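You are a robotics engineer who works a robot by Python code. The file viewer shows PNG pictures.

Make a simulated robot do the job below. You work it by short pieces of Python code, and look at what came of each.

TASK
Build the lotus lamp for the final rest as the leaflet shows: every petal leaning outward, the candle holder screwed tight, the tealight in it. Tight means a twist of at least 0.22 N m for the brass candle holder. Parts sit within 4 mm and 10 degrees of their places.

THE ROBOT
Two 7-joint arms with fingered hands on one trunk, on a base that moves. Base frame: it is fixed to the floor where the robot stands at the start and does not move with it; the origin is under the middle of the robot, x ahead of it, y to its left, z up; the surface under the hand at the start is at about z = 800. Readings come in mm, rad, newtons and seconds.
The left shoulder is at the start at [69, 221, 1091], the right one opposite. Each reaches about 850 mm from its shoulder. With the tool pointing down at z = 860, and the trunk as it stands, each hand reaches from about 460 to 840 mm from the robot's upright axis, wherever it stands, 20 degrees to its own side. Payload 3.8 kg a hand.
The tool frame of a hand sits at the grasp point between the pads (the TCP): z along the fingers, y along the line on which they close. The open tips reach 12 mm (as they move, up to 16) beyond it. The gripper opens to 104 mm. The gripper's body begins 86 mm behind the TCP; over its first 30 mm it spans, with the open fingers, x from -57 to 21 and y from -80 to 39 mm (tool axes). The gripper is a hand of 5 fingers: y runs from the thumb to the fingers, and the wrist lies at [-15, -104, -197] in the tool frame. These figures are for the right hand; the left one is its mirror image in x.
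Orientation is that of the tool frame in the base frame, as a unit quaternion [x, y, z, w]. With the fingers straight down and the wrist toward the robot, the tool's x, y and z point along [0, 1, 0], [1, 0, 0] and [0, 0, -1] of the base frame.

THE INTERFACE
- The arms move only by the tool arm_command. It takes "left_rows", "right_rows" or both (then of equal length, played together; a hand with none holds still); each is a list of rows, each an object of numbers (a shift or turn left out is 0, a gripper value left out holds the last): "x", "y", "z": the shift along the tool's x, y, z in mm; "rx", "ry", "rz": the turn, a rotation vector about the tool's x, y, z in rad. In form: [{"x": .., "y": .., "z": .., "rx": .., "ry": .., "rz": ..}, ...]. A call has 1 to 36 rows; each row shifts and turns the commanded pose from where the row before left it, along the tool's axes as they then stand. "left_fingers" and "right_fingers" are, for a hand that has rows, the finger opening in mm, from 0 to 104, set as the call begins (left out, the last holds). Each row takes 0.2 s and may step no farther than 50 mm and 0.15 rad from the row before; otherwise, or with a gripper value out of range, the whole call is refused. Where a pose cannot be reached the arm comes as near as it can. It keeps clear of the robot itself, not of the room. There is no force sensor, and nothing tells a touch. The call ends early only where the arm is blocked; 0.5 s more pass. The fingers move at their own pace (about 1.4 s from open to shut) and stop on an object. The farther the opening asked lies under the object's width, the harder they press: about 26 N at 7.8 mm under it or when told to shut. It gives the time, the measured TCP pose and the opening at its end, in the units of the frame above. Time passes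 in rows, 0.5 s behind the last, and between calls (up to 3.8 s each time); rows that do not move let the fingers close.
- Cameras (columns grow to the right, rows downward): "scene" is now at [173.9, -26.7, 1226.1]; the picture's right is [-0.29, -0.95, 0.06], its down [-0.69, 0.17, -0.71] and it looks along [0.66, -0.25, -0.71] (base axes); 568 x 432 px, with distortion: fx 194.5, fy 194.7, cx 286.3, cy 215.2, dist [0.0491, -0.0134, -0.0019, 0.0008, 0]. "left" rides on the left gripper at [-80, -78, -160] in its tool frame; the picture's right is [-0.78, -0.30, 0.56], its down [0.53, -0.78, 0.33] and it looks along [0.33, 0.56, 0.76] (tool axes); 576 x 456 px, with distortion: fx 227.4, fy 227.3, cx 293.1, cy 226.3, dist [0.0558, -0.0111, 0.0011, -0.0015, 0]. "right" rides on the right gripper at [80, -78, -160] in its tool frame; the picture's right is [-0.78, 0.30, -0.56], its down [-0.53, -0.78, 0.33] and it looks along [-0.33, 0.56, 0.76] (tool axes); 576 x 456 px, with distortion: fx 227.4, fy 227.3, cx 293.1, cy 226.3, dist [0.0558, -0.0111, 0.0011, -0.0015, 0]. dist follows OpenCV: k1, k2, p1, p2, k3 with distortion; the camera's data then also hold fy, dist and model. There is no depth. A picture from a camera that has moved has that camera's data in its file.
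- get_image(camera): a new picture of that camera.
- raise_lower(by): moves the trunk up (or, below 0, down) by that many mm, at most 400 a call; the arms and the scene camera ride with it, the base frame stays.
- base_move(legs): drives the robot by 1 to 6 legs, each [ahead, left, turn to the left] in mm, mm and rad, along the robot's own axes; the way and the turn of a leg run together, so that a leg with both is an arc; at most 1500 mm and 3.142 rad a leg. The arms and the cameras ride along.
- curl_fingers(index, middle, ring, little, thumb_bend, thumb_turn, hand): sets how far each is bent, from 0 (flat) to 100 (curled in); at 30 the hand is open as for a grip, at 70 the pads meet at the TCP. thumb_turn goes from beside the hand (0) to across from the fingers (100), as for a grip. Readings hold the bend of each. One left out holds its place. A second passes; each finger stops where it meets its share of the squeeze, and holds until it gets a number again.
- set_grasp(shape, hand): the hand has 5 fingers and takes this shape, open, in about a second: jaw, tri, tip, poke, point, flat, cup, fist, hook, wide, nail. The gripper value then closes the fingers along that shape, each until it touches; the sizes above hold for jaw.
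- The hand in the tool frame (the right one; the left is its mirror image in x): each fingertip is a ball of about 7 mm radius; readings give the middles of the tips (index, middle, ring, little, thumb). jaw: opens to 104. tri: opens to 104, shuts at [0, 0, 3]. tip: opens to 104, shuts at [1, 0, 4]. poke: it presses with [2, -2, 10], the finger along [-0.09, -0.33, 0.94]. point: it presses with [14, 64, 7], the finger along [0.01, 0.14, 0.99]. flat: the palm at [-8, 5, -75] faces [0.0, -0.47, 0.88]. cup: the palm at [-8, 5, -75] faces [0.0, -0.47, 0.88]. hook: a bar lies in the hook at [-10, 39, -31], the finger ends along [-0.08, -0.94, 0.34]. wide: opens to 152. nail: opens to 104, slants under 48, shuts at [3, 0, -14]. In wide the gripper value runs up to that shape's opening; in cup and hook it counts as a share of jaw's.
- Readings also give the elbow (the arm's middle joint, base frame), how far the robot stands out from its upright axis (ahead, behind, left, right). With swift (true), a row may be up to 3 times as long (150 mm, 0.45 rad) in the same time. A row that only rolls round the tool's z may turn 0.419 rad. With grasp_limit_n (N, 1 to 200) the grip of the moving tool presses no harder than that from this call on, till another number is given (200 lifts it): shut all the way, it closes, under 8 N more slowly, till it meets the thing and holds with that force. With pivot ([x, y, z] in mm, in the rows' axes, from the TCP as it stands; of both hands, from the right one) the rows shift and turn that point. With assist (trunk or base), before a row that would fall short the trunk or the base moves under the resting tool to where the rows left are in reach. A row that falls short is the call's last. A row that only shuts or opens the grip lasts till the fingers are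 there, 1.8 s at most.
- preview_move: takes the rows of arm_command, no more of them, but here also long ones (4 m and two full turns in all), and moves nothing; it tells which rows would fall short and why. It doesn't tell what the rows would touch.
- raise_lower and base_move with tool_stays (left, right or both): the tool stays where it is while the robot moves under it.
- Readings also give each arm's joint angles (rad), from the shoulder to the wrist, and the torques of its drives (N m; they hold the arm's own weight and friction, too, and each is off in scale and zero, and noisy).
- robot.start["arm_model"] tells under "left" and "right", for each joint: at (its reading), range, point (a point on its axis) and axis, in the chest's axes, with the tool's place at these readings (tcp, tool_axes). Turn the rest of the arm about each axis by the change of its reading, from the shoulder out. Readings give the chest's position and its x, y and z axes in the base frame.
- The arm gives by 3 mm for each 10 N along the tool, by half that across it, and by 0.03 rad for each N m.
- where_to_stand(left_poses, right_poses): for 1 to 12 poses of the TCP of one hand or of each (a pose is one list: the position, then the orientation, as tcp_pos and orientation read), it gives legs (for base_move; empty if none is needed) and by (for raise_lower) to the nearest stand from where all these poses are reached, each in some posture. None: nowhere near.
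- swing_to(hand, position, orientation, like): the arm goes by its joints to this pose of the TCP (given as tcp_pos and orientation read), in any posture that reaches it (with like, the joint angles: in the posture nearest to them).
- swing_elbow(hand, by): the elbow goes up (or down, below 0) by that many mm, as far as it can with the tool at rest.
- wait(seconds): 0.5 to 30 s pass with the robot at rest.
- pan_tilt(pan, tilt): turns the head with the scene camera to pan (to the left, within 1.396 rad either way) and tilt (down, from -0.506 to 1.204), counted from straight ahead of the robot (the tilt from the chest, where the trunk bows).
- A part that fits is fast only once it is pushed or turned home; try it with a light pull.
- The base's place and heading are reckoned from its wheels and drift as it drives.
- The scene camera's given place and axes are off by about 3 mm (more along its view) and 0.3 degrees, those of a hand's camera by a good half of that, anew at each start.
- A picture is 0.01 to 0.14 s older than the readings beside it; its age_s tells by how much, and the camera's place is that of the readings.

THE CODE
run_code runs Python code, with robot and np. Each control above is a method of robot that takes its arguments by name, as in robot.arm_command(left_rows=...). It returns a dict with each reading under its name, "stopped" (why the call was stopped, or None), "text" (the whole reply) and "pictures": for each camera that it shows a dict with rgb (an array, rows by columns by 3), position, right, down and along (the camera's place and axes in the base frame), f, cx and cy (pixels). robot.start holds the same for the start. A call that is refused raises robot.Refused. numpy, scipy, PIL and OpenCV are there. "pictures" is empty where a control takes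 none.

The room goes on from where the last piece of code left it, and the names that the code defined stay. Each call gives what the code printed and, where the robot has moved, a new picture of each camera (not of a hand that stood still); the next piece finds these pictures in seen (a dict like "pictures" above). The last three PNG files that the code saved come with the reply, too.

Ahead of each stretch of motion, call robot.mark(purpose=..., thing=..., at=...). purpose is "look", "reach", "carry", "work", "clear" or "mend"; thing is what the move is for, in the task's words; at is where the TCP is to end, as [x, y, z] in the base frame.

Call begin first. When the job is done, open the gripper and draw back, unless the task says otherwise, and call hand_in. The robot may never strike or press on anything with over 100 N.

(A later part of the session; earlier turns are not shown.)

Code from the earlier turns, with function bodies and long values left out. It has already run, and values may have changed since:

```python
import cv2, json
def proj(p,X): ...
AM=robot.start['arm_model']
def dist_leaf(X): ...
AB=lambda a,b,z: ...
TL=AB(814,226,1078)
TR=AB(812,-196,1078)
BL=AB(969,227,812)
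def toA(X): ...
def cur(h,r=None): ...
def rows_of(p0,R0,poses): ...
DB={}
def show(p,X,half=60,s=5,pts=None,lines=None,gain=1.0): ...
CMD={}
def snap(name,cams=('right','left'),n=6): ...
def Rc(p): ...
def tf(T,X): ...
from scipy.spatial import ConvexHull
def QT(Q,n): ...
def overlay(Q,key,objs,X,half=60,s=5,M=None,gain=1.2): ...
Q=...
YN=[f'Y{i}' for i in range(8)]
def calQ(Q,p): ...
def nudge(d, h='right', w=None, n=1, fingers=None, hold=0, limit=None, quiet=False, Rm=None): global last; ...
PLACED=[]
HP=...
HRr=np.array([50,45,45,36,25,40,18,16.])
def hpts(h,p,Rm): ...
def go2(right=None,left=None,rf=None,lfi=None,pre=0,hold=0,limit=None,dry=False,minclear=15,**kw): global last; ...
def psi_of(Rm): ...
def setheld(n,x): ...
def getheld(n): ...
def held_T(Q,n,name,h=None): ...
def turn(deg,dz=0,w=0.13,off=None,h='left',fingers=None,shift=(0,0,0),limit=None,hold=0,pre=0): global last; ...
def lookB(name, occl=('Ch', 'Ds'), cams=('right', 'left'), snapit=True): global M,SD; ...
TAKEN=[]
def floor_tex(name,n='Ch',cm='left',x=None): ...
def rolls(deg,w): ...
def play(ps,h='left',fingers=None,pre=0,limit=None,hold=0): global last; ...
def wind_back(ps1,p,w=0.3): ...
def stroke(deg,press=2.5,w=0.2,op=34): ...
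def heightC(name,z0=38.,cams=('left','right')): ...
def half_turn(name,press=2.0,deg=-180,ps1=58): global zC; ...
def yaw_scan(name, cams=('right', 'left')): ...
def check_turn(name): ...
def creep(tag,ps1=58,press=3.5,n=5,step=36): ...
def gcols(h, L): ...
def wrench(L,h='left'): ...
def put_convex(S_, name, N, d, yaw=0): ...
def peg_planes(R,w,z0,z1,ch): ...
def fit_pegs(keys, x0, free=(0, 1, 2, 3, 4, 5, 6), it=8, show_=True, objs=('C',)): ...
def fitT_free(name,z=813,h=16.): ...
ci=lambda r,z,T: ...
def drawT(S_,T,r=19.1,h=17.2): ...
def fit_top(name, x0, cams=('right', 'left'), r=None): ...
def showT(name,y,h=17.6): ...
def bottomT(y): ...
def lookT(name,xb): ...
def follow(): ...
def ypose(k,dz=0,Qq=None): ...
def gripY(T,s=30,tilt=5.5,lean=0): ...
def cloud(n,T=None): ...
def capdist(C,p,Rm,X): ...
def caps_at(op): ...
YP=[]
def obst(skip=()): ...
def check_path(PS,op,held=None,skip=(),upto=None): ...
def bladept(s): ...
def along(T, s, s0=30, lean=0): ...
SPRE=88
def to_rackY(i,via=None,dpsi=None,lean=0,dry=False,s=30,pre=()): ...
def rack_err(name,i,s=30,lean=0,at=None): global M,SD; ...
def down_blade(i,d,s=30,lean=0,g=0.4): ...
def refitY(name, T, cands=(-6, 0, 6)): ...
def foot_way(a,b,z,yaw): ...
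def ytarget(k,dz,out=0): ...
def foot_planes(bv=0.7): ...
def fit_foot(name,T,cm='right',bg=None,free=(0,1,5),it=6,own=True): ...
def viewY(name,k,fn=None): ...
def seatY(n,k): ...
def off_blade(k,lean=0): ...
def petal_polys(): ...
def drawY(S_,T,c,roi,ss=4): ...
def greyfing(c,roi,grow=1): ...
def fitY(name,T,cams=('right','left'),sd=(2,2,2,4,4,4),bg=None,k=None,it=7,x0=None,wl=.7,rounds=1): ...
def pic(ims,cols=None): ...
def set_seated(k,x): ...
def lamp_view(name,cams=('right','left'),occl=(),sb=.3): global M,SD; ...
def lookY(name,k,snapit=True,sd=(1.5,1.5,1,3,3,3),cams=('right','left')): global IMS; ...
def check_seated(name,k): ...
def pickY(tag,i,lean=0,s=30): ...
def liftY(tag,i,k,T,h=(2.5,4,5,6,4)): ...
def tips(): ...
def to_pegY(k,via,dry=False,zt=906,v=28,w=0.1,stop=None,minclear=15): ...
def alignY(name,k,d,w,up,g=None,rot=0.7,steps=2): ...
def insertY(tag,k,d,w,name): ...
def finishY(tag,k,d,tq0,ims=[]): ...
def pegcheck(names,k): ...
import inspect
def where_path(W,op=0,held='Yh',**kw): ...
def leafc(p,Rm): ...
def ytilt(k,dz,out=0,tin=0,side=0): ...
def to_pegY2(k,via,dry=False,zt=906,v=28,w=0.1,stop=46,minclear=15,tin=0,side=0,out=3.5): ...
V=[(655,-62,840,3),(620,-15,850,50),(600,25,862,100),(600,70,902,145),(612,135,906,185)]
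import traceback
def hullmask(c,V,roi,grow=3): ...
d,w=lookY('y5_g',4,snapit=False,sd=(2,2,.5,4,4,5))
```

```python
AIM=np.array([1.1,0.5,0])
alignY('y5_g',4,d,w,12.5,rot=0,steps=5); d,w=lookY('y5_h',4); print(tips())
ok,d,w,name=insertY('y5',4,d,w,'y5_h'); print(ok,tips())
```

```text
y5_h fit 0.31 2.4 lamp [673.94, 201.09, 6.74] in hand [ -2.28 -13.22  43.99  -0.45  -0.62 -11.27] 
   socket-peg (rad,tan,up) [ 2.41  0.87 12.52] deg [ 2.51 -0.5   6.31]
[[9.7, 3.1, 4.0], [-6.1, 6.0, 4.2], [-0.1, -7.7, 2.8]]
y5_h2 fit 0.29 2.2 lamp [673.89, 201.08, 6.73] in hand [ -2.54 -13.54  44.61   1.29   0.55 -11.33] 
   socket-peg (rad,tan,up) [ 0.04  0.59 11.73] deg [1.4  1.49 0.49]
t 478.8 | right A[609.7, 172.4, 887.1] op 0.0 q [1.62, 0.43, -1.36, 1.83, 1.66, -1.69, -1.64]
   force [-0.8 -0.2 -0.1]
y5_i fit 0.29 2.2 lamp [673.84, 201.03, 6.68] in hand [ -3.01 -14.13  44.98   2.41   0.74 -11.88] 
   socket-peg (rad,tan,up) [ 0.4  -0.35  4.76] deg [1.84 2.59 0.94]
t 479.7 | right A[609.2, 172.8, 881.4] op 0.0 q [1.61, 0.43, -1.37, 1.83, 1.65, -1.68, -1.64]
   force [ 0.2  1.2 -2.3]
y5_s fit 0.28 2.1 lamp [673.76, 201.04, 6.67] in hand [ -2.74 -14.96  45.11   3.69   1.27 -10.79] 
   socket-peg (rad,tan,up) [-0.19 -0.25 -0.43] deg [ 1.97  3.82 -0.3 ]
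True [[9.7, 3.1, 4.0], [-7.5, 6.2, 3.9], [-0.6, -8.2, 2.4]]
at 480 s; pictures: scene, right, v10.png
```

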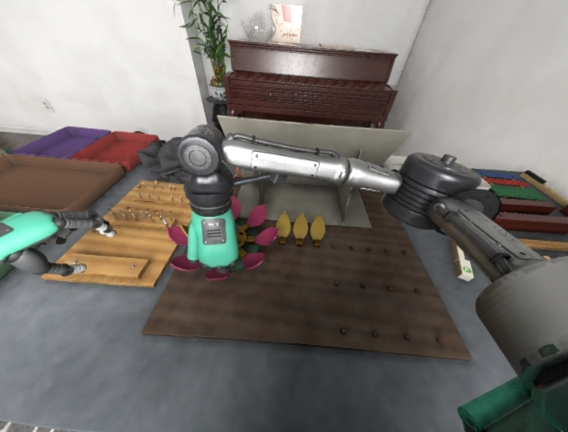

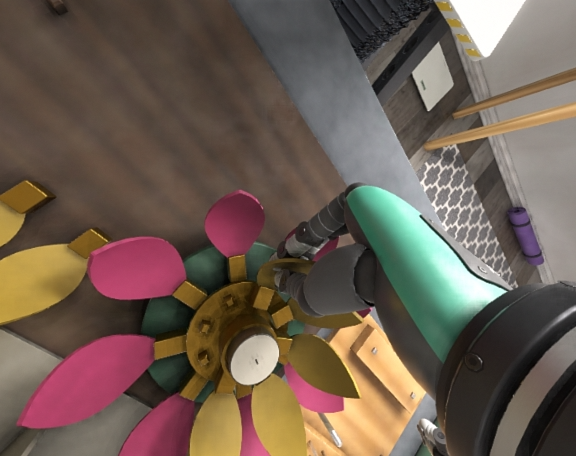

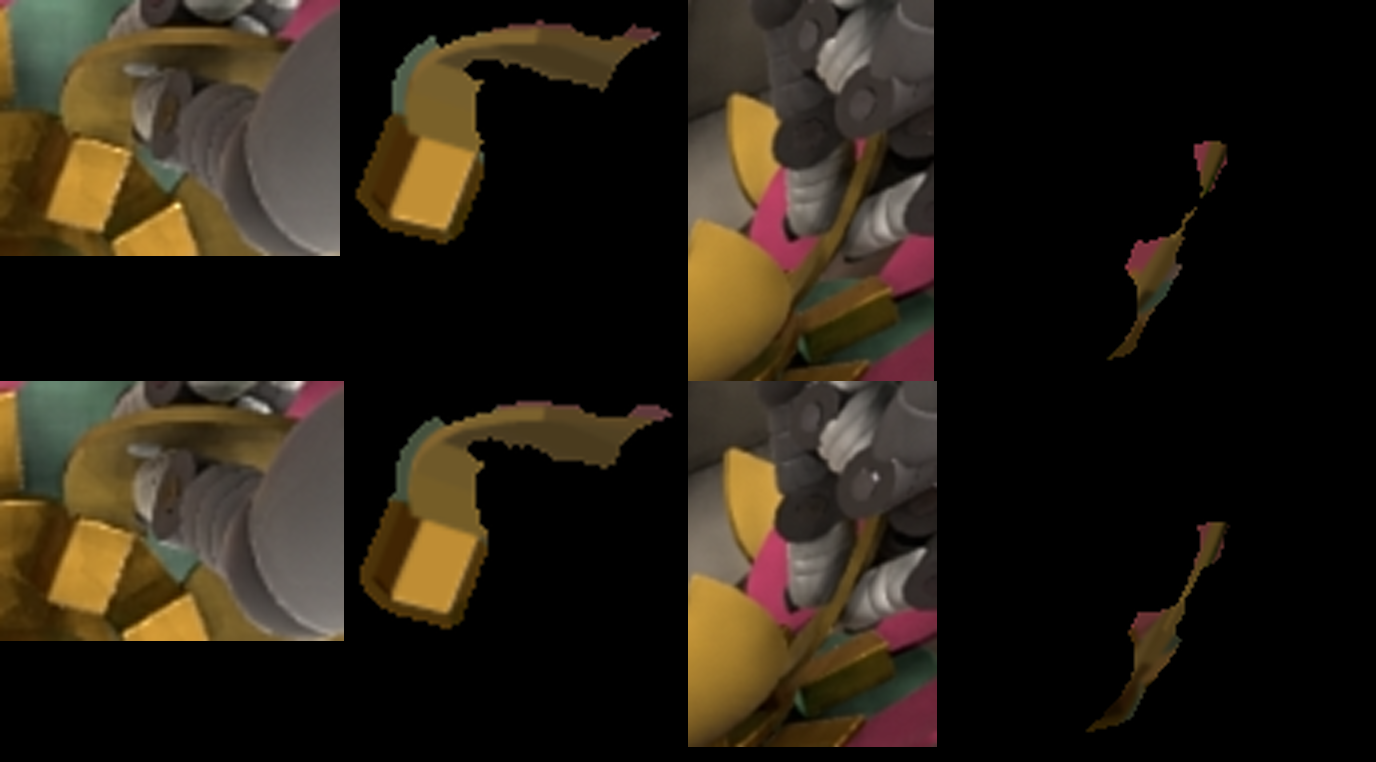

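```python
off_blade(4); x,ims=check_seated('y5_z',4); pic(ims)
print(psi_of(CMD['right'][1]))
VIA=[(AB(600,140,955),.12),(AB(640,60,950),.55),(AB(710,0,935),.95)]
to_rackY(2,via=VIA,dpsi=psi_of(gripY(QT(Q,'Y2'))[1])-(psi_of(CMD['right'][1])%360),dry=True)
```

```text
t 481.4 | right A[610.3, 175.1, 882.2] op 22.4 q [1.61, 0.43, -1.37, 1.83, 1.65, -1.68, -1.65]
rows 5 clear leaflet/other hand (116, 167) 
t 482.9 | right A[595.9, 166.0, 938.0] op 22.5 q [1.82, 0.35, -1.46, 1.64, 2.03, -1.81, -1.83]
   err right [-0.8 -0.6 -1. ]
   seated 4 [-0.08  0.54  0.77  0.23  0.49 -2.1 ] fit 0.29 2.4 lamp [673.75, 201.02, 6.68]
-155.83464758808285
rows 27 clear leaflet/other hand (48, 169) 
   hand to things 15.4
at 483 s; pictures: scene, right, v11.png
```

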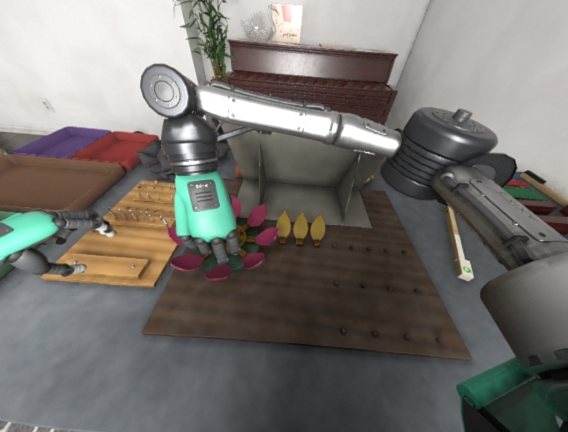

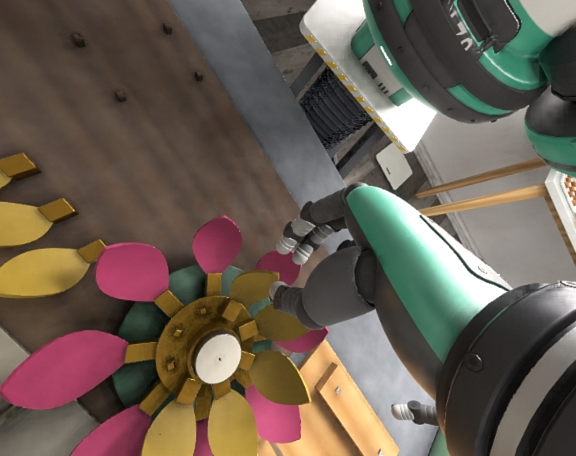

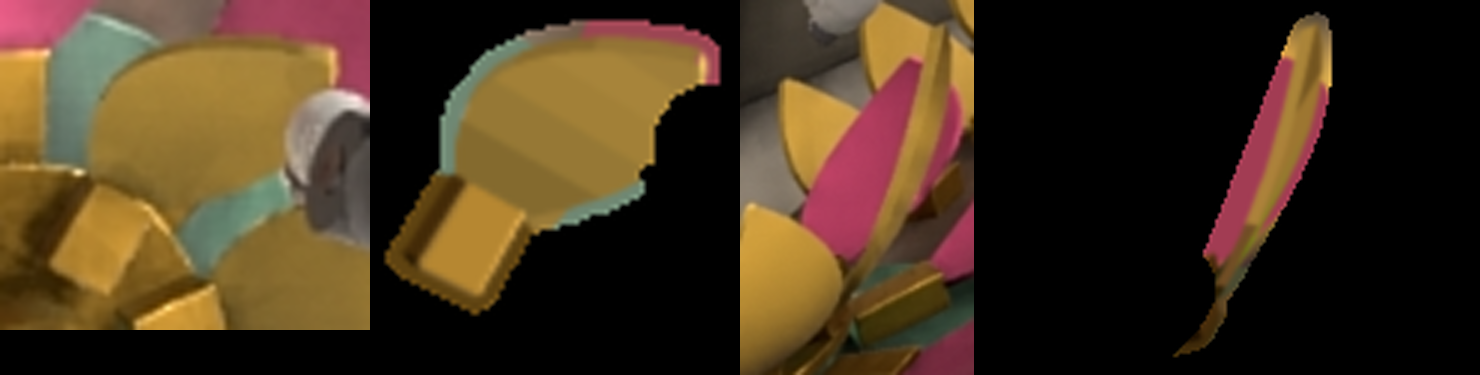

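```python
C24=caps_at(24); C0=caps_at(0)
print(HP, np.array(AM['right']['range']).round(2))
for k in (5,6,7):
    for lean in (0,-6,-10,-14,-18):
        X=obst(); r=[]
        for dz in (0,20,45,58):
            P=gripY(ypose(k,dz),lean=lean); r.append(leafc(*P)[:2])
        P=gripY(ypose(k),lean=lean); Pp=along(ypose(k),SPRE,30,lean)
        print(k,lean,r,'pre',leafc(*Pp)[:2],'things',round(capdist(C0,*P,X),1),round(capdist(C24,*P,X),1))
for i in (2,1,0):
    for lean in (0,-6,-10,-14,-18):
        X=obst((f'Y{i}',)+tuple(f'Y{j}' for j in range(i,8))); T=QT(Q,f'Y{i}'); P=gripY(T,lean=lean)
        print('rack',i,lean,leafc(*P)[:2],leafc(*along(T,SPRE,30,lean))[:2],[round(capdist(C24,*along(T,u,30,lean),X),1) for u in (30,50,70,88)])
```

```text
[[ -15. -104. -197.]
 [ -15.  -70. -150.]
 [ -15.  -30. -100.]
 [  80.  -78. -160.]
 [  45.  -90. -185.]
 [ -30.   15.  -60.]
 [   0.  -35.  -50.]
 [   0.    0.    0.]] [[-1.15  2.97]
 [-0.4   2.57]
 [-2.57  2.57]
 [ 0.03  2.51]
 [-2.86  2.86]
 [-2.01  2.01]
 [-3.    3.  ]]
5 0 [(54.8, 3), (53.5, 3), (58.0, 3), (62.8, 3)] pre (52.3, 3) things 18.0 13.0
5 -6 [(71.3, 3), (71.5, 3), (76.8, 3), (81.5, 3)] pre (70.8, 3) things 15.4 11.5
5 -10 [(83.0, 3), (83.7, 3), (89.2, 3), (93.8, 3)] pre (83.0, 3) things 13.4 10.3
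5 -14 [(94.9, 3), (96.0, 3), (101.5, 3), (106.0, 3)] pre (95.0, 3) things 10.5 8.7
5 -18 [(106.9, 3), (108.2, 3), (113.5, 3), (117.9, 3)] pre (106.9, 3) things 7.9 6.5
6 0 [(6.0, 3), (3.0, 3), (12.5, 3), (21.2, 3)] pre (23.7, 3) things 19.8 14.3
6 -6 [(18.2, 3), (18.4, 3), (28.2, 3), (36.3, 3)] pre (40.3, 3) things 17.2 12.9
6 -10 [(27.9, 3), (29.2, 3), (38.8, 3), (46.3, 3)] pre (51.3, 3) things 15.3 11.8
6 -14 [(38.3, 3), (40.2, 3), (49.3, 3), (56.4, 3)] pre (62.2, 3) things 13.5 10.4
6 -18 [(49.2, 3), (51.3, 3), (59.9, 3), (66.5, 3)] pre (73.1, 3) things 11.7 8.3
7 0 [(20.2, 3), (18.0, 3), (25.2, 3), (28.9, 2)] pre (35.2, 2) things 18.3 13.7
7 -6 [(16.0, 3), (16.3, 3), (26.4, 3), (33.9, 2)] pre (39.9, 2) things 16.7 12.3
7 -10 [(17.5, 3), (19.1, 3), (30.1, 3), (37.7, 2)] pre (43.4, 2) things 14.8 11.2
7 -14 [(20.3, 3), (22.7, 3), (34.2, 3), (41.8, 2)] pre (47.1, 2) things 12.9 9.8
7 -18 [(23.7, 3), (26.6, 3), (38.1, 3), (46.2, 2)] pre (51.1, 2) things 11.1 8.0
rack 2 0 (34.2, 0) (49.1, 5) [np.float64(17.5), np.float64(20.5), np.float64(26.8), np.float64(34.1)]
rack 2 -6 (35.3, 0) (50.6, 2) [np.float64(17.5), np.float64(20.7), np.float64(27.1), np.float64(34.6)]
rack 2 -10 (36.7, 0) (51.9, 2) [np.float64(17.6), np.float64(20.9), np.float64(27.3), np.float64(35.0)]
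rack 2 -14 (38.8, 0) (53.5, 2) [np.float64(17.6), np.float64(21.1), np.float64(27.6), np.float64(35.4)]
rack 2 -18 (41.6, 0) (55.3, 1) [np.float64(17.7), np.float64(21.3), np.float64(27.9), np.float64(35.8)]
rack 1 0 (35.4, 0) (50.0, 5) [np.float64(17.0), np.float64(19.9), np.float64(26.2), np.float64(33.6)]
rack 1 -6 (36.3, 0) (51.5, 2) [np.float64(17.0), np.float64(20.1), np.float64(26.5), np.float64(34.0)]
rack 1 -10 (37.6, 0) (52.7, 2) [np.float64(17.1), np.float64(20.3), np.float64(26.7), np.float64(34.4)]
rack 1 -14 (39.5, 0) (54.3, 2) [np.float64(17.2), np.float64(20.5), np.float64(27.0), np.float64(34.8)]
rack 1 -18 (42.2, 0) (56.0, 1) [np.float64(17.2), np.float64(20.8), np.float64(27.3), np.float64(35.2)]
rack 0 0 (36.3, 0) (50.9, 5) [np.float64(11.5), np.float64(19.0), np.float64(28.5), np.float64(38.6)]
rack 0 -6 (37.2, 0) (52.3, 2) [np.float64(12.9), np.float64(19.0), np.float64(28.6), np.float64(39.1)]
rack 0 -10 (38.5, 0) (53.6, 2) [np.float64(13.7), np.float64(19.0), np.float64(28.6), np.float64(39.4)]
rack 0 -14 (40.5, 0) (55.2, 2) [np.float64(14.5), np.float64(19.1), np.float64(28.6), np.float64(39.8)]
rack 0 -18 (43.1, 0) (56.9, 1) [np.float64(15.3), np.float64(19.1), np.float64(28.6), np.float64(40.3)]
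at 483 s; pictures: none, as the robot has not moved
```

```python
for k in (7,6):
  for s in (30,36,42):
    for lean in (0,-8,-14):
        X=obst(); r=[leafc(*gripY(ypose(k,dz),s=s,lean=lean))[0] for dz in (0,20,45,58)]
        P=gripY(ypose(k),s=s,lean=lean); Pp=along(ypose(k),SPRE,s,lean)
        print(k,s,lean,r,'pre',leafc(*Pp)[:2],'things',round(capdist(C0,*P,X),1),round(capdist(C24,*P,X),1), 'el',round(bladept(s)[1],1),bladept(s)[0].round(1))
```

```text
7 30 0 [20.2, 18.0, 25.2, 28.9] pre (35.2, 2) things 18.3 13.7 el 57.8 [28.7  0.  32.4]
7 30 -8 [16.4, 17.4, 28.1, 35.8] pre (41.6, 2) things 15.8 11.7 el 57.8 [28.7  0.  32.4]
7 30 -14 [20.3, 22.7, 34.2, 41.8] pre (47.1, 2) things 12.9 9.8 el 57.8 [28.7  0.  32.4]
7 36 0 [25.3, 25.0, 33.3, 28.6] pre (37.2, 2) things 20.6 18.0 el 60.8 [31.8  0.  37.6]
7 36 -8 [22.6, 25.2, 36.6, 35.4] pre (43.5, 2) things 21.1 16.5 el 60.8 [31.8  0.  37.6]
7 36 -14 [27.0, 30.9, 42.8, 41.2] pre (49.0, 2) things 19.0 14.9 el 60.8 [31.8  0.  37.6]
7 42 0 [31.3, 32.5, 33.9, 29.2] pre (39.2, 2) things 23.3 22.1 el 63.9 [34.5  0.  42.9]
7 42 -8 [29.6, 33.4, 40.6, 35.8] pre (45.5, 2) things 23.8 20.9 el 63.9 [34.5  0.  42.9]
7 42 -14 [34.4, 39.2, 46.4, 41.4] pre (50.8, 2) things 24.3 19.7 el 63.9 [34.5  0.  42.9]
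6 30 0 [6.0, 3.0, 12.5, 21.2] pre (23.7, 3) things 19.8 14.3 el 57.8 [28.7  0.  32.4]
6 30 -8 [22.9, 23.8, 33.5, 41.3] pre (45.8, 3) things 16.3 12.4 el 57.8 [28.7  0.  32.4]
6 30 -14 [38.3, 40.2, 49.3, 56.4] pre (62.2, 3) things 13.5 10.4 el 57.8 [28.7  0.  32.4]
6 36 0 [6.9, 6.5, 17.8, 26.8] pre (24.5, 3) things 25.0 18.7 el 60.8 [31.8  0.  37.6]
6 36 -8 [25.4, 27.9, 38.9, 47.0] pre (46.8, 3) things 22.5 17.1 el 60.8 [31.8  0.  37.6]
6 36 -14 [41.3, 44.4, 54.7, 62.1] pre (63.3, 3) things 19.4 15.5 el 60.8 [31.8  0.  37.6]
6 42 0 [8.7, 10.5, 23.0, 32.3] pre (25.2, 3) things 29.8 22.8 el 63.9 [34.5  0.  42.9]
6 42 -8 [28.4, 32.3, 44.2, 52.6] pre (47.7, 3) things 27.7 21.5 el 63.9 [34.5  0.  42.9]
6 42 -14 [44.7, 48.9, 60.0, 67.7] pre (64.4, 3) things 25.7 20.4 el 63.9 [34.5  0.  42.9]
at 483 s; pictures: none, as the robot has not moved
```

```python
def off_blade(k,lean=0,s=30):
    T=ypose(k); W=[along(T,u,s,lean) for u in(s+18,72,SPRE)]; p0,R0=CMD['right']; base=(p0-along(T,s,s,lean)[0])*[1,1,0]
    robot.mark(purpose="clear",thing="yellow petal",at=W[-1][0].tolist()); seatY(f'Ys{k}',k)
    nudge([0,0,1.0],fingers=22); W=[(p+base*u,Rm) for (p,Rm),u in zip(W,(.7,.4,.2))]
    go2(W,v=26,w=0.12,minclear=8)
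to_rackY(2,via=VIA,dpsi=psi_of(gripY(QT(Q,'Y2'))[1])-(psi_of(CMD['right'][1])%360),s=36)
T=pickY('y6',2,s=36)
try: liftY('y6',2,7,T)
except RuntimeError as e: print(e)
V=[(660,-18,842,0),(648,15,870,-5),(660,65,902,-12),(690,135,906,-20)]
W=to_pegY2(7,V,dry=True,stop=42); where_path(W,v=28,w=.1); print([leafc(*P)[0] for P in W+[ytarget(7,20,1),ytarget(7,0)]])
```

```text
rows 27 clear leaflet/other hand (49, 169) 
   hand to things 15.4
rows 27 clear leaflet/other hand (49, 169) 
t 488.7 | right A[752.4, -25.2, 901.2] op 23.9 q [1.96, 1.16, -1.7, 2.09, 1.24, -1.44, 1.3]
   err right [ 2.   0.6 -2.1]
y6_a fit 0.37 target in tool [-0.9  -3.19 -2.9 ] turn [-0.5 -0.7 -0.2]
rows 4 clear leaflet/other hand (44, 355) 
t 489.8 | right A[734.7, -27.1, 854.8] op 23.9 q [1.86, 1.13, -1.72, 2.0, 1.36, -1.41, 1.23]
   err right [-0.4 -0.5 -0.2]
y6_b fit 0.32 target in tool [ 0.14  0.69 -1.72] turn [-0.  -0.5  0.6]
t 491.5 | right A[734.6, -27.0, 854.7] op 0.1 q [1.86, 1.13, -1.72, 2.0, 1.36, -1.41, 1.23]
   tips [7.3, 5.7, 4.3] [-10.1, 5.5, 3.5] [-0.8, -7.9, 1.4]
t 493.0 | right A[735.2, -26.7, 875.6] op 0.1 q [1.89, 1.13, -1.68, 2.0, 1.39, -1.45, 1.22]
   tips [9.0, 5.1, 4.0] [-10.1, 5.5, 3.5] [0.3, -7.8, 2.6]
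   in hand [-0.64, -14.26, 49.38, -0.31, 1.49, -0.34] fit 0.21 78
   in hand [ -0.83 -13.49  49.03  -1.98   1.16  -0.21] fit 3.9 over rack [-0.5 -1.8 22.1  0.7 -2.1 -0.3]
rows 12 clear leaflet/other hand (23, 237) 
   hand, petal to things (np.float64(14.7), np.float64(12.0))
[722.0, -23.0, 878.0, 1.0, 15.2, 23.5]
[698.0, -16.0, 882.0, 0.0, 20.0, 33.8]
[687.0, 0.0, 896.0, -2.0, 25.5, 43.6]
[683.0, 20.0, 912.0, -5.0, 34.7, 41.4]
[688.0, 41.0, 928.0, -9.0, 42.2, 32.1]
[695.0, 63.0, 939.0, -12.0, 48.3, 25.7]
[705.0, 87.0, 942.0, -15.0, 51.5, 26.9]
[716.0, 112.0, 944.0, -18.0, 57.0, 43.6]
[726.0, 136.0, 944.0, -20.0, 61.0, 31.8]
[736.0, 161.0, 944.0, -20.0, 57.2, 19.6]
[743.0, 176.0, 937.0, -20.0, 40.2, 14.0]
[743.0, 176.0, 929.0, -20.0, 36.1, 12.0]
[76.7, 85.9, 67.5, 41.5, 22.7, 23.1, 18.6, 20.9]
at 493 s; pictures: scene, right, v12.png
```

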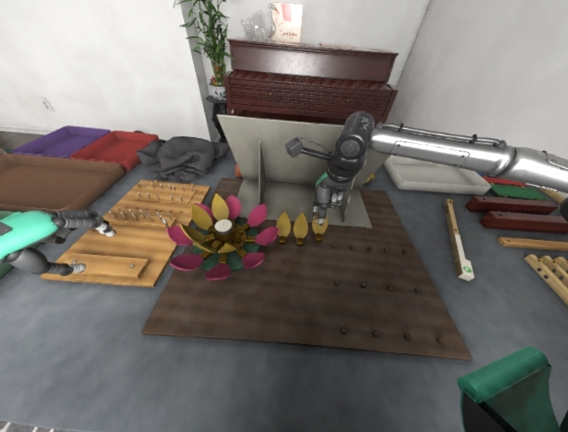

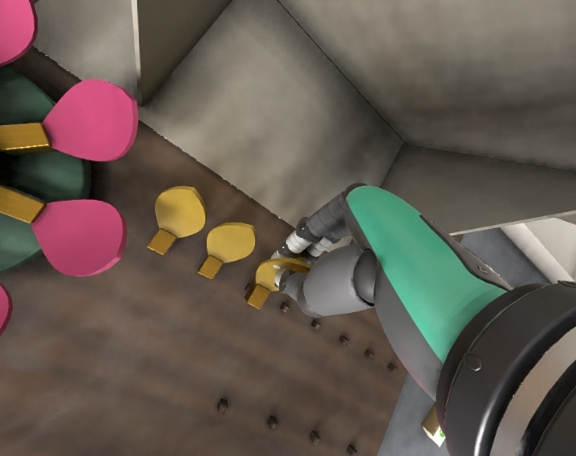

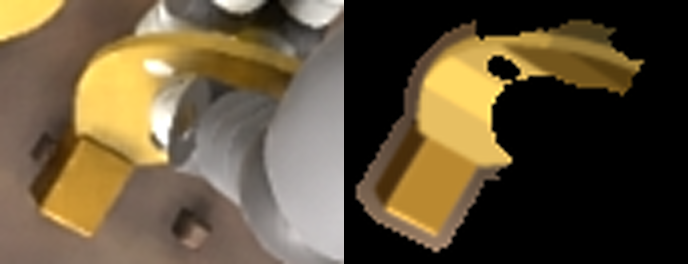

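```python
def ray(p,uv):
    K=np.array([[p['f'],0,p['cx']],[0,p['fy'],p['cy']],[0,0,1.]]); xy=cv2.undistortPoints(np.array(uv,float).reshape(-1,1,2),K,np.array(p['dist'],float)).reshape(-1,2)
    d=np.c_[xy,np.ones(len(xy))]@Rc(p).T; return d/np.linalg.norm(d,axis=1)[:,None]
c=calQ(Q,DB['y6_u','right'])
for uv in [(141,105),(137,0)]:
    d=ray(c,[uv])[0]
    print(uv,[toA(c['position']+d*(z-c['position'][2])/d[2]).round(0) for z in (813,817,900,950)])
print('TL,TR,BL',toA(TL),toA(TR),toA(BL))
snap('y6_sc',('scene',)); cs=DB['y6_sc','scene']
pic([show(cs,(262,180),45,9,gain=1.4),show(c,(140,60),60,7,gain=1.3)])
```

```text
(141, 105) [array([789., 143., 813.]), array([788., 141., 817.]), array([766., 109., 900.]), array([753.,  90., 950.])]
(137, 0) [array([860., 191., 813.]), array([858., 189., 817.]), array([811., 140., 900.]), array([783., 110., 950.])]
TL,TR,BL [ 813.98757836  225.99655124 1078.        ] [ 811.98760888 -195.99700904 1078.        ] [968.98521306 226.99653598 812.        ]
at 493 s; pictures: v13.png
```

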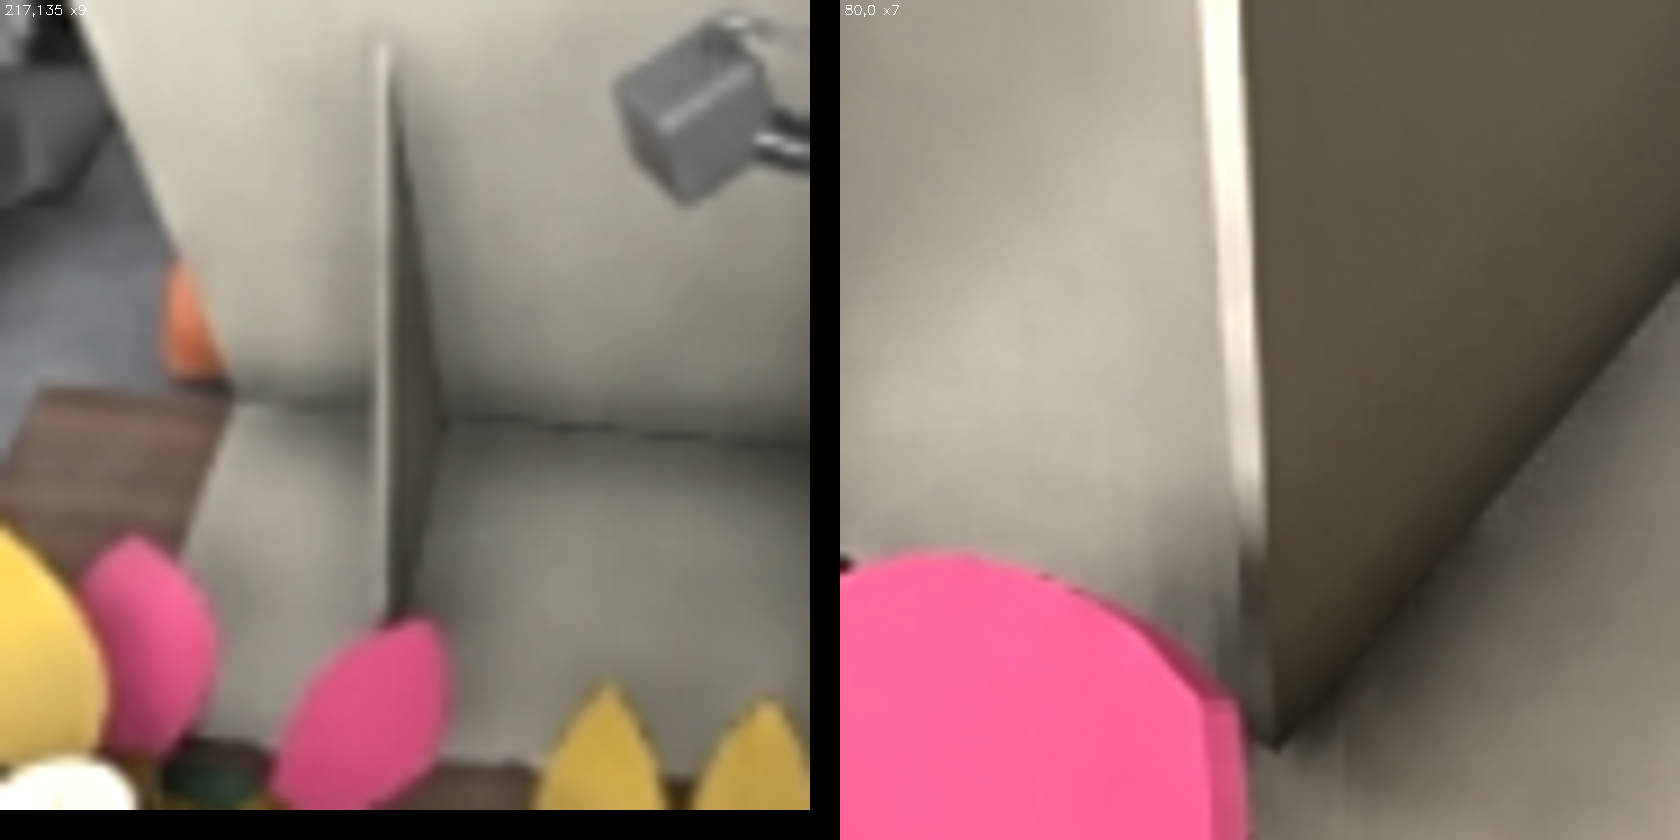

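```python
FIN=np.array([AB(788+0.277*(z-817)+da,140.5,z) for z in np.arange(817,1020,3.) for da in (0,6,14,25)])
def obst(skip=()): return np.vstack([cloud(n) for n in [y for y in YN if y not in TAKEN]+PLACED+YP+['T','C'] if n not in skip]+[tf(QT(Q,'T'),[[0,0,25]]),FIN])
PS=go2(W+[ytarget(7,0)],dry=True,v=28,w=.1)
print([round(capdist(C0,*P,FIN)) for P in PS['right']],[round(capdist(C24,*along(ypose(7),u,36),FIN)) for u in (36,54,72,88)])
print([round(float((np.linalg.norm(hpts('right',*P)[:,None]-FIN[None],axis=2).min(1)-HRr).min())) for P in PS['right']])
```

```text
rows 14 clear leaflet/other hand (19, 216) 
[146, 148, 143, 134, 121, 106, 87, 67, 49, 34, 29, 23, 18, 17] [17, 17, 21, 23]
[122, 135, 139, 139, 133, 118, 98, 77, 58, 39, 25, 18, 14, 12]
at 493 s; pictures: scene
```

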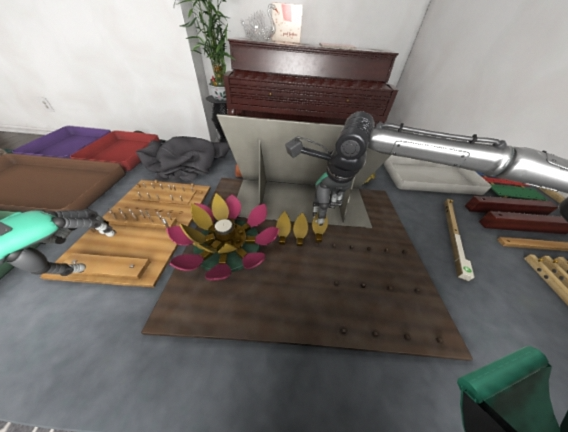

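```python
to_pegY2(7,V,stop=42,v=22,tin=1.5)
d,w=lookY('y6_g',7,sd=(2,2,.5,4,4,5)); pic(IMS); print([leafc(*P)[0] for P in [ytarget(7,20,1),ytarget(7,0)]], round(capdist(C0,*ytarget(7,0),FIN)))
```

```text
rows 15 clear leaflet/other hand (28, 233) 
   hand, petal to things (np.float64(14.9), np.float64(12.0))
rows 15 clear leaflet/other hand (28, 233) 
t 496.5 | right A[741.2, 175.1, 926.8] op 0.1 q [1.96, 0.43, -1.65, 1.47, 1.52, -1.63, 1.74]
   err right [-0.7 -1.7 -3.1]
   tips [[10.3, 4.5, 4.0], [-10.2, 5.4, 3.8], [-1.1, -6.6, 2.0]]
y6_g fit 0.28 4.4 lamp [673.74, 200.99, 6.69] in hand [ -2.19 -14.41  50.57  -0.81   2.32  -6.04] 
   socket-peg (rad,tan,up) [ 1.12 -2.3  39.05] deg [3.53 0.06 5.04]
[17.3, 20.8] 19
at 496 s; pictures: scene, right, v14.png
```

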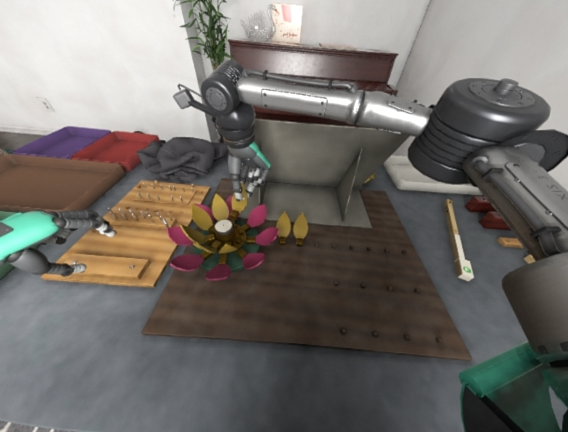

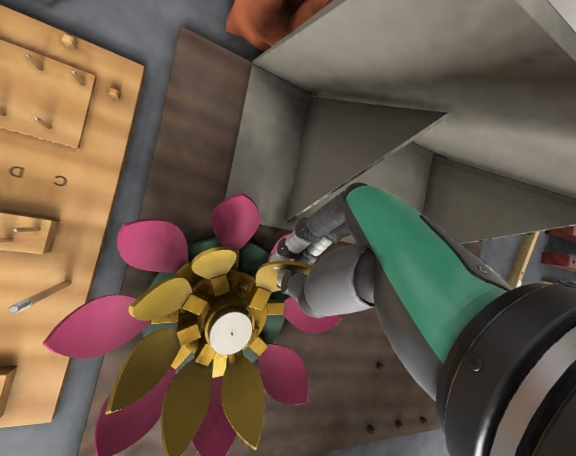

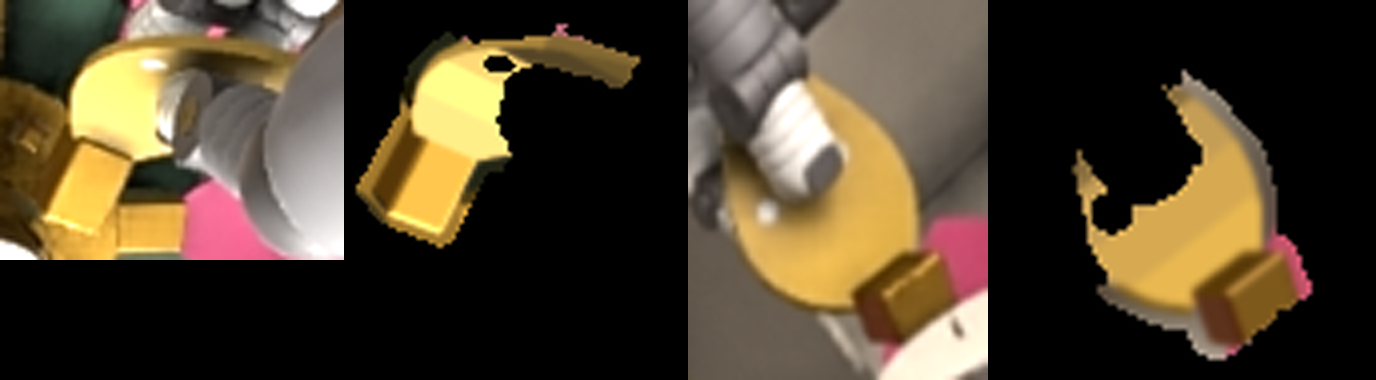

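```python
alignY('y6_g',7,d,w,12.5,rot=0.9,steps=5); d,w=lookY('y6_h',7); print(tips(),leafc(*cur('right')),leafc(*ytarget(7,0)))
ok,d,w,name=insertY('y6',7,d,w,'y6_h'); print(ok,tips())
```

```text
y6_h fit 0.25 4.4 lamp [673.75, 200.97, 6.73] in hand [ -2.11 -14.49  50.75  -1.55   1.95  -6.44] 
   socket-peg (rad,tan,up) [ 2.06 -0.94 13.81] deg [ 0.18 -0.99  1.15]
[[8.8, 3.0, 3.9], [-10.2, 5.4, 3.8], [-2.7, -7.7, 2.2]] (16.9, 3, array([ 775.,  262., 1075.])) (17.3, 3, array([ 778.,  261., 1061.]))
y6_h2 fit 0.25 4.3 lamp [673.77, 200.99, 6.72] in hand [ -1.54 -14.37  50.47  -1.84   2.17  -5.76] 
   socket-peg (rad,tan,up) [ 0.91  0.38 11.42] deg [ 0.06 -1.32  0.47]
t 499.5 | right A[742.6, 177.4, 894.8] op 0.1 q [1.9, 0.37, -1.69, 1.41, 1.5, -1.64, 1.81]
   force [ 1.1  1.9 -0.2]
y6_i fit 0.23 4.4 lamp [673.77, 201.03, 6.71] in hand [ -1.52 -14.21  50.03  -2.52   2.44  -4.99] 
   socket-peg (rad,tan,up) [1.77 1.68 4.36] deg [-0.07 -1.94 -0.32]
t 500.3 | right A[742.7, 178.1, 888.4] op 0.1 q [1.9, 0.37, -1.69, 1.41, 1.49, -1.63, 1.81]
   force [ 0.2  1.7 -2.3]
y6_s fit 0.23 4.3 lamp [673.73, 200.98, 6.73] in hand [ -2.12 -14.11  50.22  -3.05   1.37  -1.82] 
   socket-peg (rad,tan,up) [ 2.26  1.44 -0.43] deg [-2.26 -2.49 -2.78]
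True [[8.8, 3.0, 3.9], [-10.2, 5.4, 3.8], [-0.8, -7.6, 1.9]]
at 500 s; pictures: scene, right, v15.png
```

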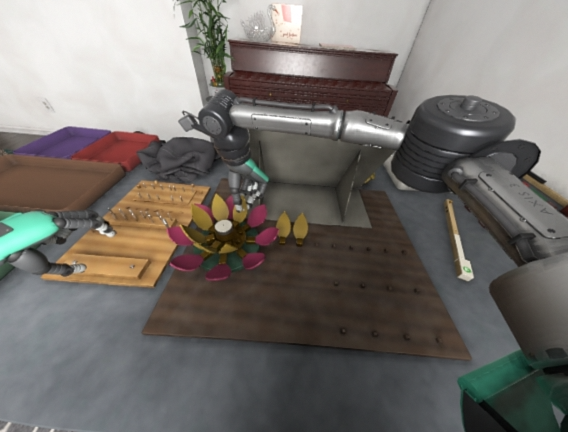

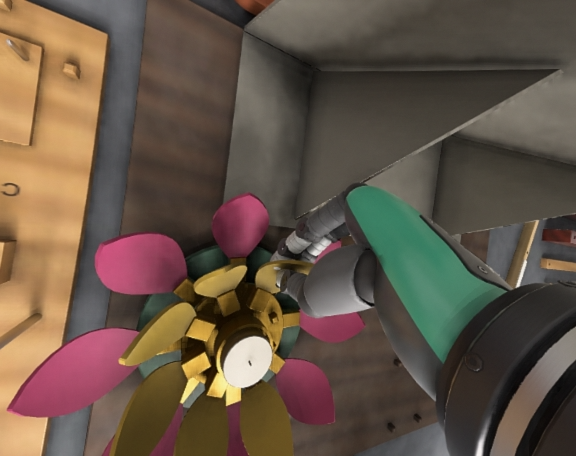

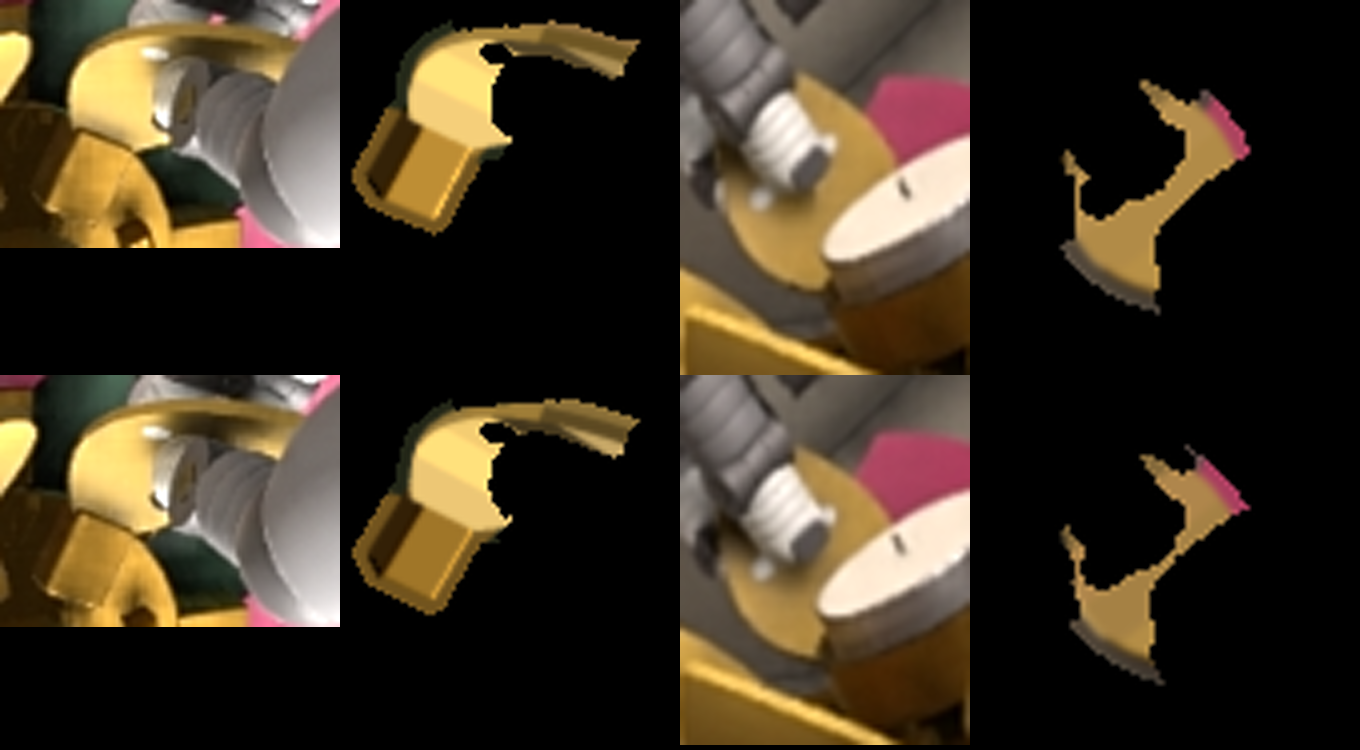

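```python
off_blade(7,s=36); x,ims=check_seated('y6_z',7); pic(ims)
VIA=[(AB(745,140,948),.3),(AB(738,70,938),.85)]
to_rackY(1,via=VIA,lean=-10,s=36,dry=True)
```

```text
t 502.0 | right A[742.6, 178.6, 888.0] op 23.5 q [1.9, 0.37, -1.69, 1.41, 1.49, -1.63, 1.81]
rows 4 clear leaflet/other hand (24, 212) 
t 503.3 | right A[753.8, 169.6, 935.6] op 23.5 q [2.03, 0.41, -1.72, 1.56, 1.38, -1.65, 1.84]
   err right [ 0.9 -2.2 -3.4]
   seated 7 [0.83 0.33 0.31 0.02 0.03 1.32] fit 0.26 3.6 lamp [673.74, 200.96, 6.77]
rows 6 clear leaflet/other hand (39, 232) 
   hand to things 15.1
at 503 s; pictures: scene, right, v16.png
```

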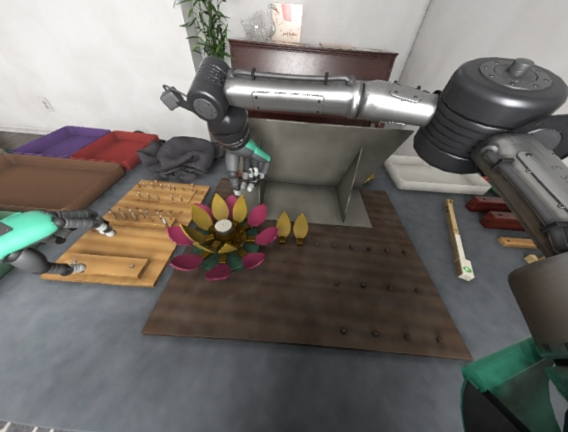

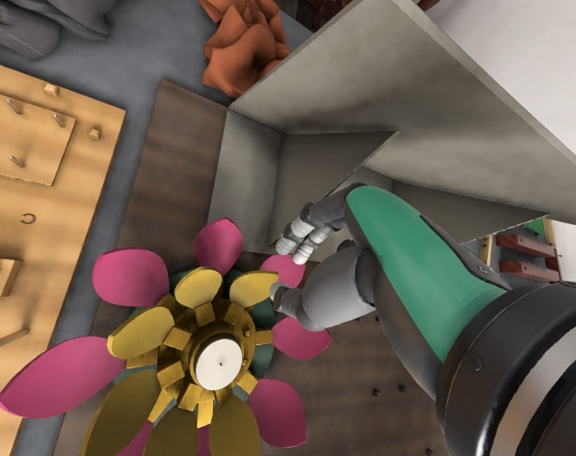

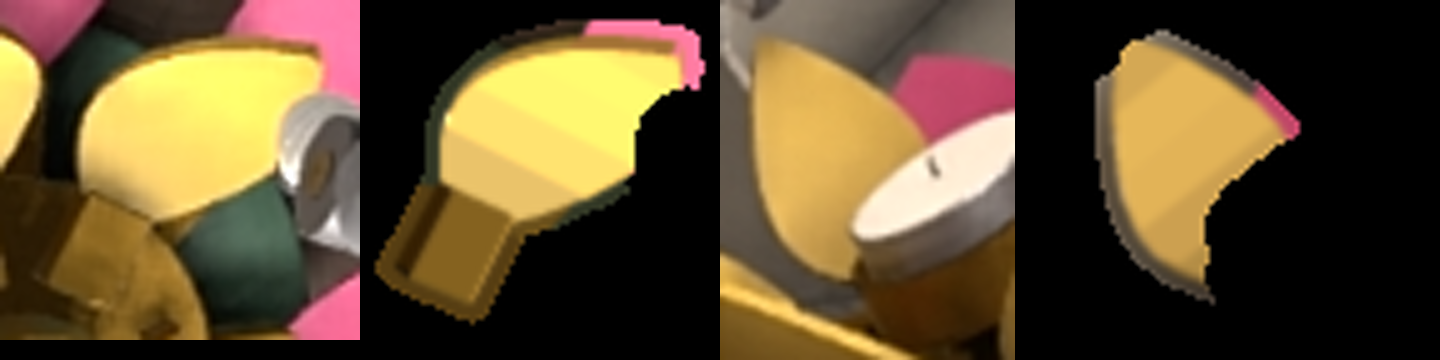

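```python
to_rackY(1,via=VIA,lean=-10,s=36)
T=pickY('y7',1,lean=-10,s=36)
try: liftY('y7',1,6,T)
except RuntimeError as e: print(e)
V=[(668,20,846,-3),(655,35,880,-15),(660,75,904,-35),(678,130,906,-55)]
W=to_pegY2(6,V,dry=True,stop=42,v=22); where_path(W,v=22,w=.1); print([leafc(*P)[0] for P in W+[ytarget(6,20,1),ytarget(6,0)]])
print(robot.preview_move(right_rows=rows_of(*CMD['right'],W+[ytarget(6,0),along(ypose(6),SPRE,36,-10)]))['text'][:200])
```

```text
rows 6 clear leaflet/other hand (39, 232) 
   hand to things 15.1
rows 6 clear leaflet/other hand (39, 232) 
t 504.8 | right A[749.6, 18.3, 903.0] op 24.5 q [1.93, 1.14, -1.7, 2.09, 1.25, -1.3, 1.43]
   err right [ 0.3 -1.5 -0.2]
y7_a fit 0.31 target in tool [ 1.35 -0.67 -1.78] turn [-0.2 -0.3  0.3]
rows 4 clear leaflet/other hand (45, 343) 
t 506.1 | right A[734.7, 19.1, 852.6] op 24.5 q [1.9, 1.09, -1.78, 1.99, 1.4, -1.25, 1.36]
   err right [-0.1 -0.7 -1.8]
y7_b fit 0.34 target in tool [-1.49  0.51 -1.99] turn [-0.4 -0.1  0.5]
t 507.8 | right A[734.8, 19.1, 852.1] op 0.1 q [1.9, 1.09, -1.78, 1.99, 1.4, -1.25, 1.36]
   tips [10.1, 3.9, 4.3] [-6.4, 4.9, 2.9] [0.1, -7.1, 2.3]
t 509.1 | right A[734.2, 18.2, 874.6] op 0.1 q [1.93, 1.1, -1.75, 1.99, 1.44, -1.3, 1.35]
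   tips [9.4, 2.6, 3.9] [-9.1, 5.3, 3.2] [-1.4, -8.1, 1.0]
   in hand [-10.9, -14.05, 48.2, 0.38, 1.2, -6.03] fit 0.20 73
   in hand [-11.   -13.29  48.04  -0.74   1.16  -7.18] fit 4.4 over rack [-1.7 -3.6 21.3  3.7 -2.   5.8]
rows 15 clear leaflet/other hand (23, 274) 
   hand, petal to things (np.float64(16.3), np.float64(12.0))
[726.0, 20.0, 878.0, -2.0, 17.9, 22.9]
[709.0, 20.0, 883.0, -8.0, 25.0, 37.0]
[698.0, 22.0, 894.0, -14.0, 35.1, 32.8]
[691.0, 26.0, 910.0, -19.0, 41.9, 32.3]
[688.0, 32.0, 922.0, -25.0, 44.8, 32.8]
[688.0, 40.0, 928.0, -31.0, 45.9, 28.1]
[688.0, 49.0, 935.0, -36.0, 48.7, 26.3]
[689.0, 57.0, 941.0, -42.0, 52.1, 27.6]
[691.0, 70.0, 943.0, -47.0, 51.3, 30.3]
[694.0, 83.0, 943.0, -53.0, 50.0, 35.1]
[697.0, 96.0, 944.0, -59.0, 51.8, 44.1]
[700.0, 110.0, 944.0, -64.0, 56.8, 36.6]
[704.0, 127.0, 944.0, -70.0, 50.7, 23.5]
[706.0, 135.0, 936.0, -73.0, 40.0, 13.3]
[706.0, 135.0, 929.0, -73.0, 36.7, 12.0]
[62.7, 66.5, 58.4, 41.1, 33.3, 22.9, 13.9, 12.8]
every row is in reach
right fingertips at the last pose, as now bent (base frame): [[722.0, -104.0, 935.0], [703.0, -108.0, 932.0], [676.0, -114.0, 997.0], [663.0, -117.0, 1001.0], [709.0, -94.0, 937.
at 509 s; pictures: scene, right, v17.png
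```

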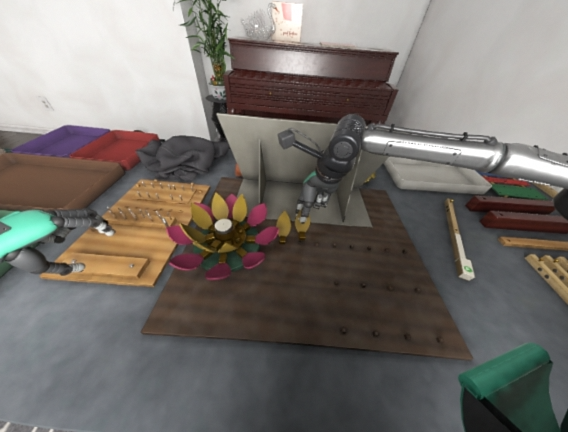

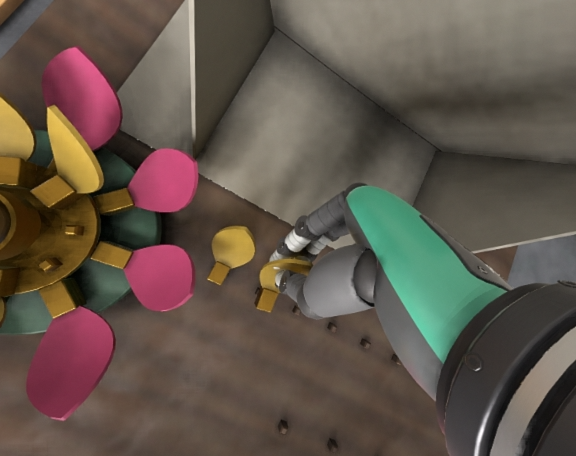

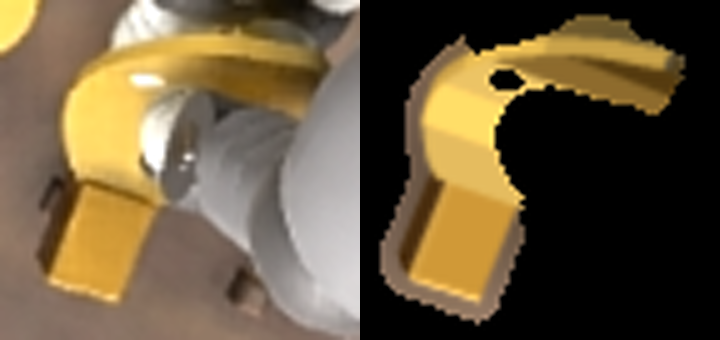

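```python
cr=np.array([-0.78,0.30,-0.56]);cd=np.array([-0.53,-0.78,0.33]);cal_=np.array([-0.33,0.56,0.76]); c0=np.array([80,-78,-160.])
g=np.linspace(-1,1,7); BOX=np.array([c0+cr*22*u+cd*22*v+cal_*(-13+13*t) for u in g for v in g for t in (-1,0,1)])
cs=seen['scene']; p,Rm=cur('right')
E=[[c0+cr*22*u+cd*22*v+cal_*t for u,v in((-1,-1),(1,-1),(1,1),(-1,1),(-1,-1))] for t in(0,-26)]
cs2=dict(DB['y6_sc','scene']); snap('y7_sc',('scene',)); cs2=DB['y7_sc','scene']
pic([show(cs2,p+Rm@c0,30,12,lines=[p+np.array(e)@Rm.T for e in E],gain=1.3),show(cs2,(240,125),40,9,lines=[[TL,TR],[TL,BL]],gain=1.2)])
def boxc(p,Rm): return round(float(dist_leaf(p+BOX@Rm.T).min()),1)
h0=getheld('Yh').copy()
for dy in (5,0,-5):
    setheld('Yh',h0+[0,0,0,0,0,dy]); print(dy,[(boxc(*ytarget(6,z,1)),leafc(*ytarget(6,z,1))[0]) for z in (42,20,10,0)])
setheld('Yh',h0)
print('k7 as done',boxc(*DB['y6_s','right']['tcp']))
```

```text
5 [(41.7, 31.7), (27.6, 22.1), (25.3, 20.1), (23.8, 19.9)]
0 [(34.1, 23.8), (19.0, 13.9), (17.8, 12.1), (15.1, 12.4)]
-5 [(27.1, 16.2), (11.0, 6.1), (9.1, 4.7), (8.7, 5.8)]
k7 as done 27.1
at 509 s; pictures: v18.png
```

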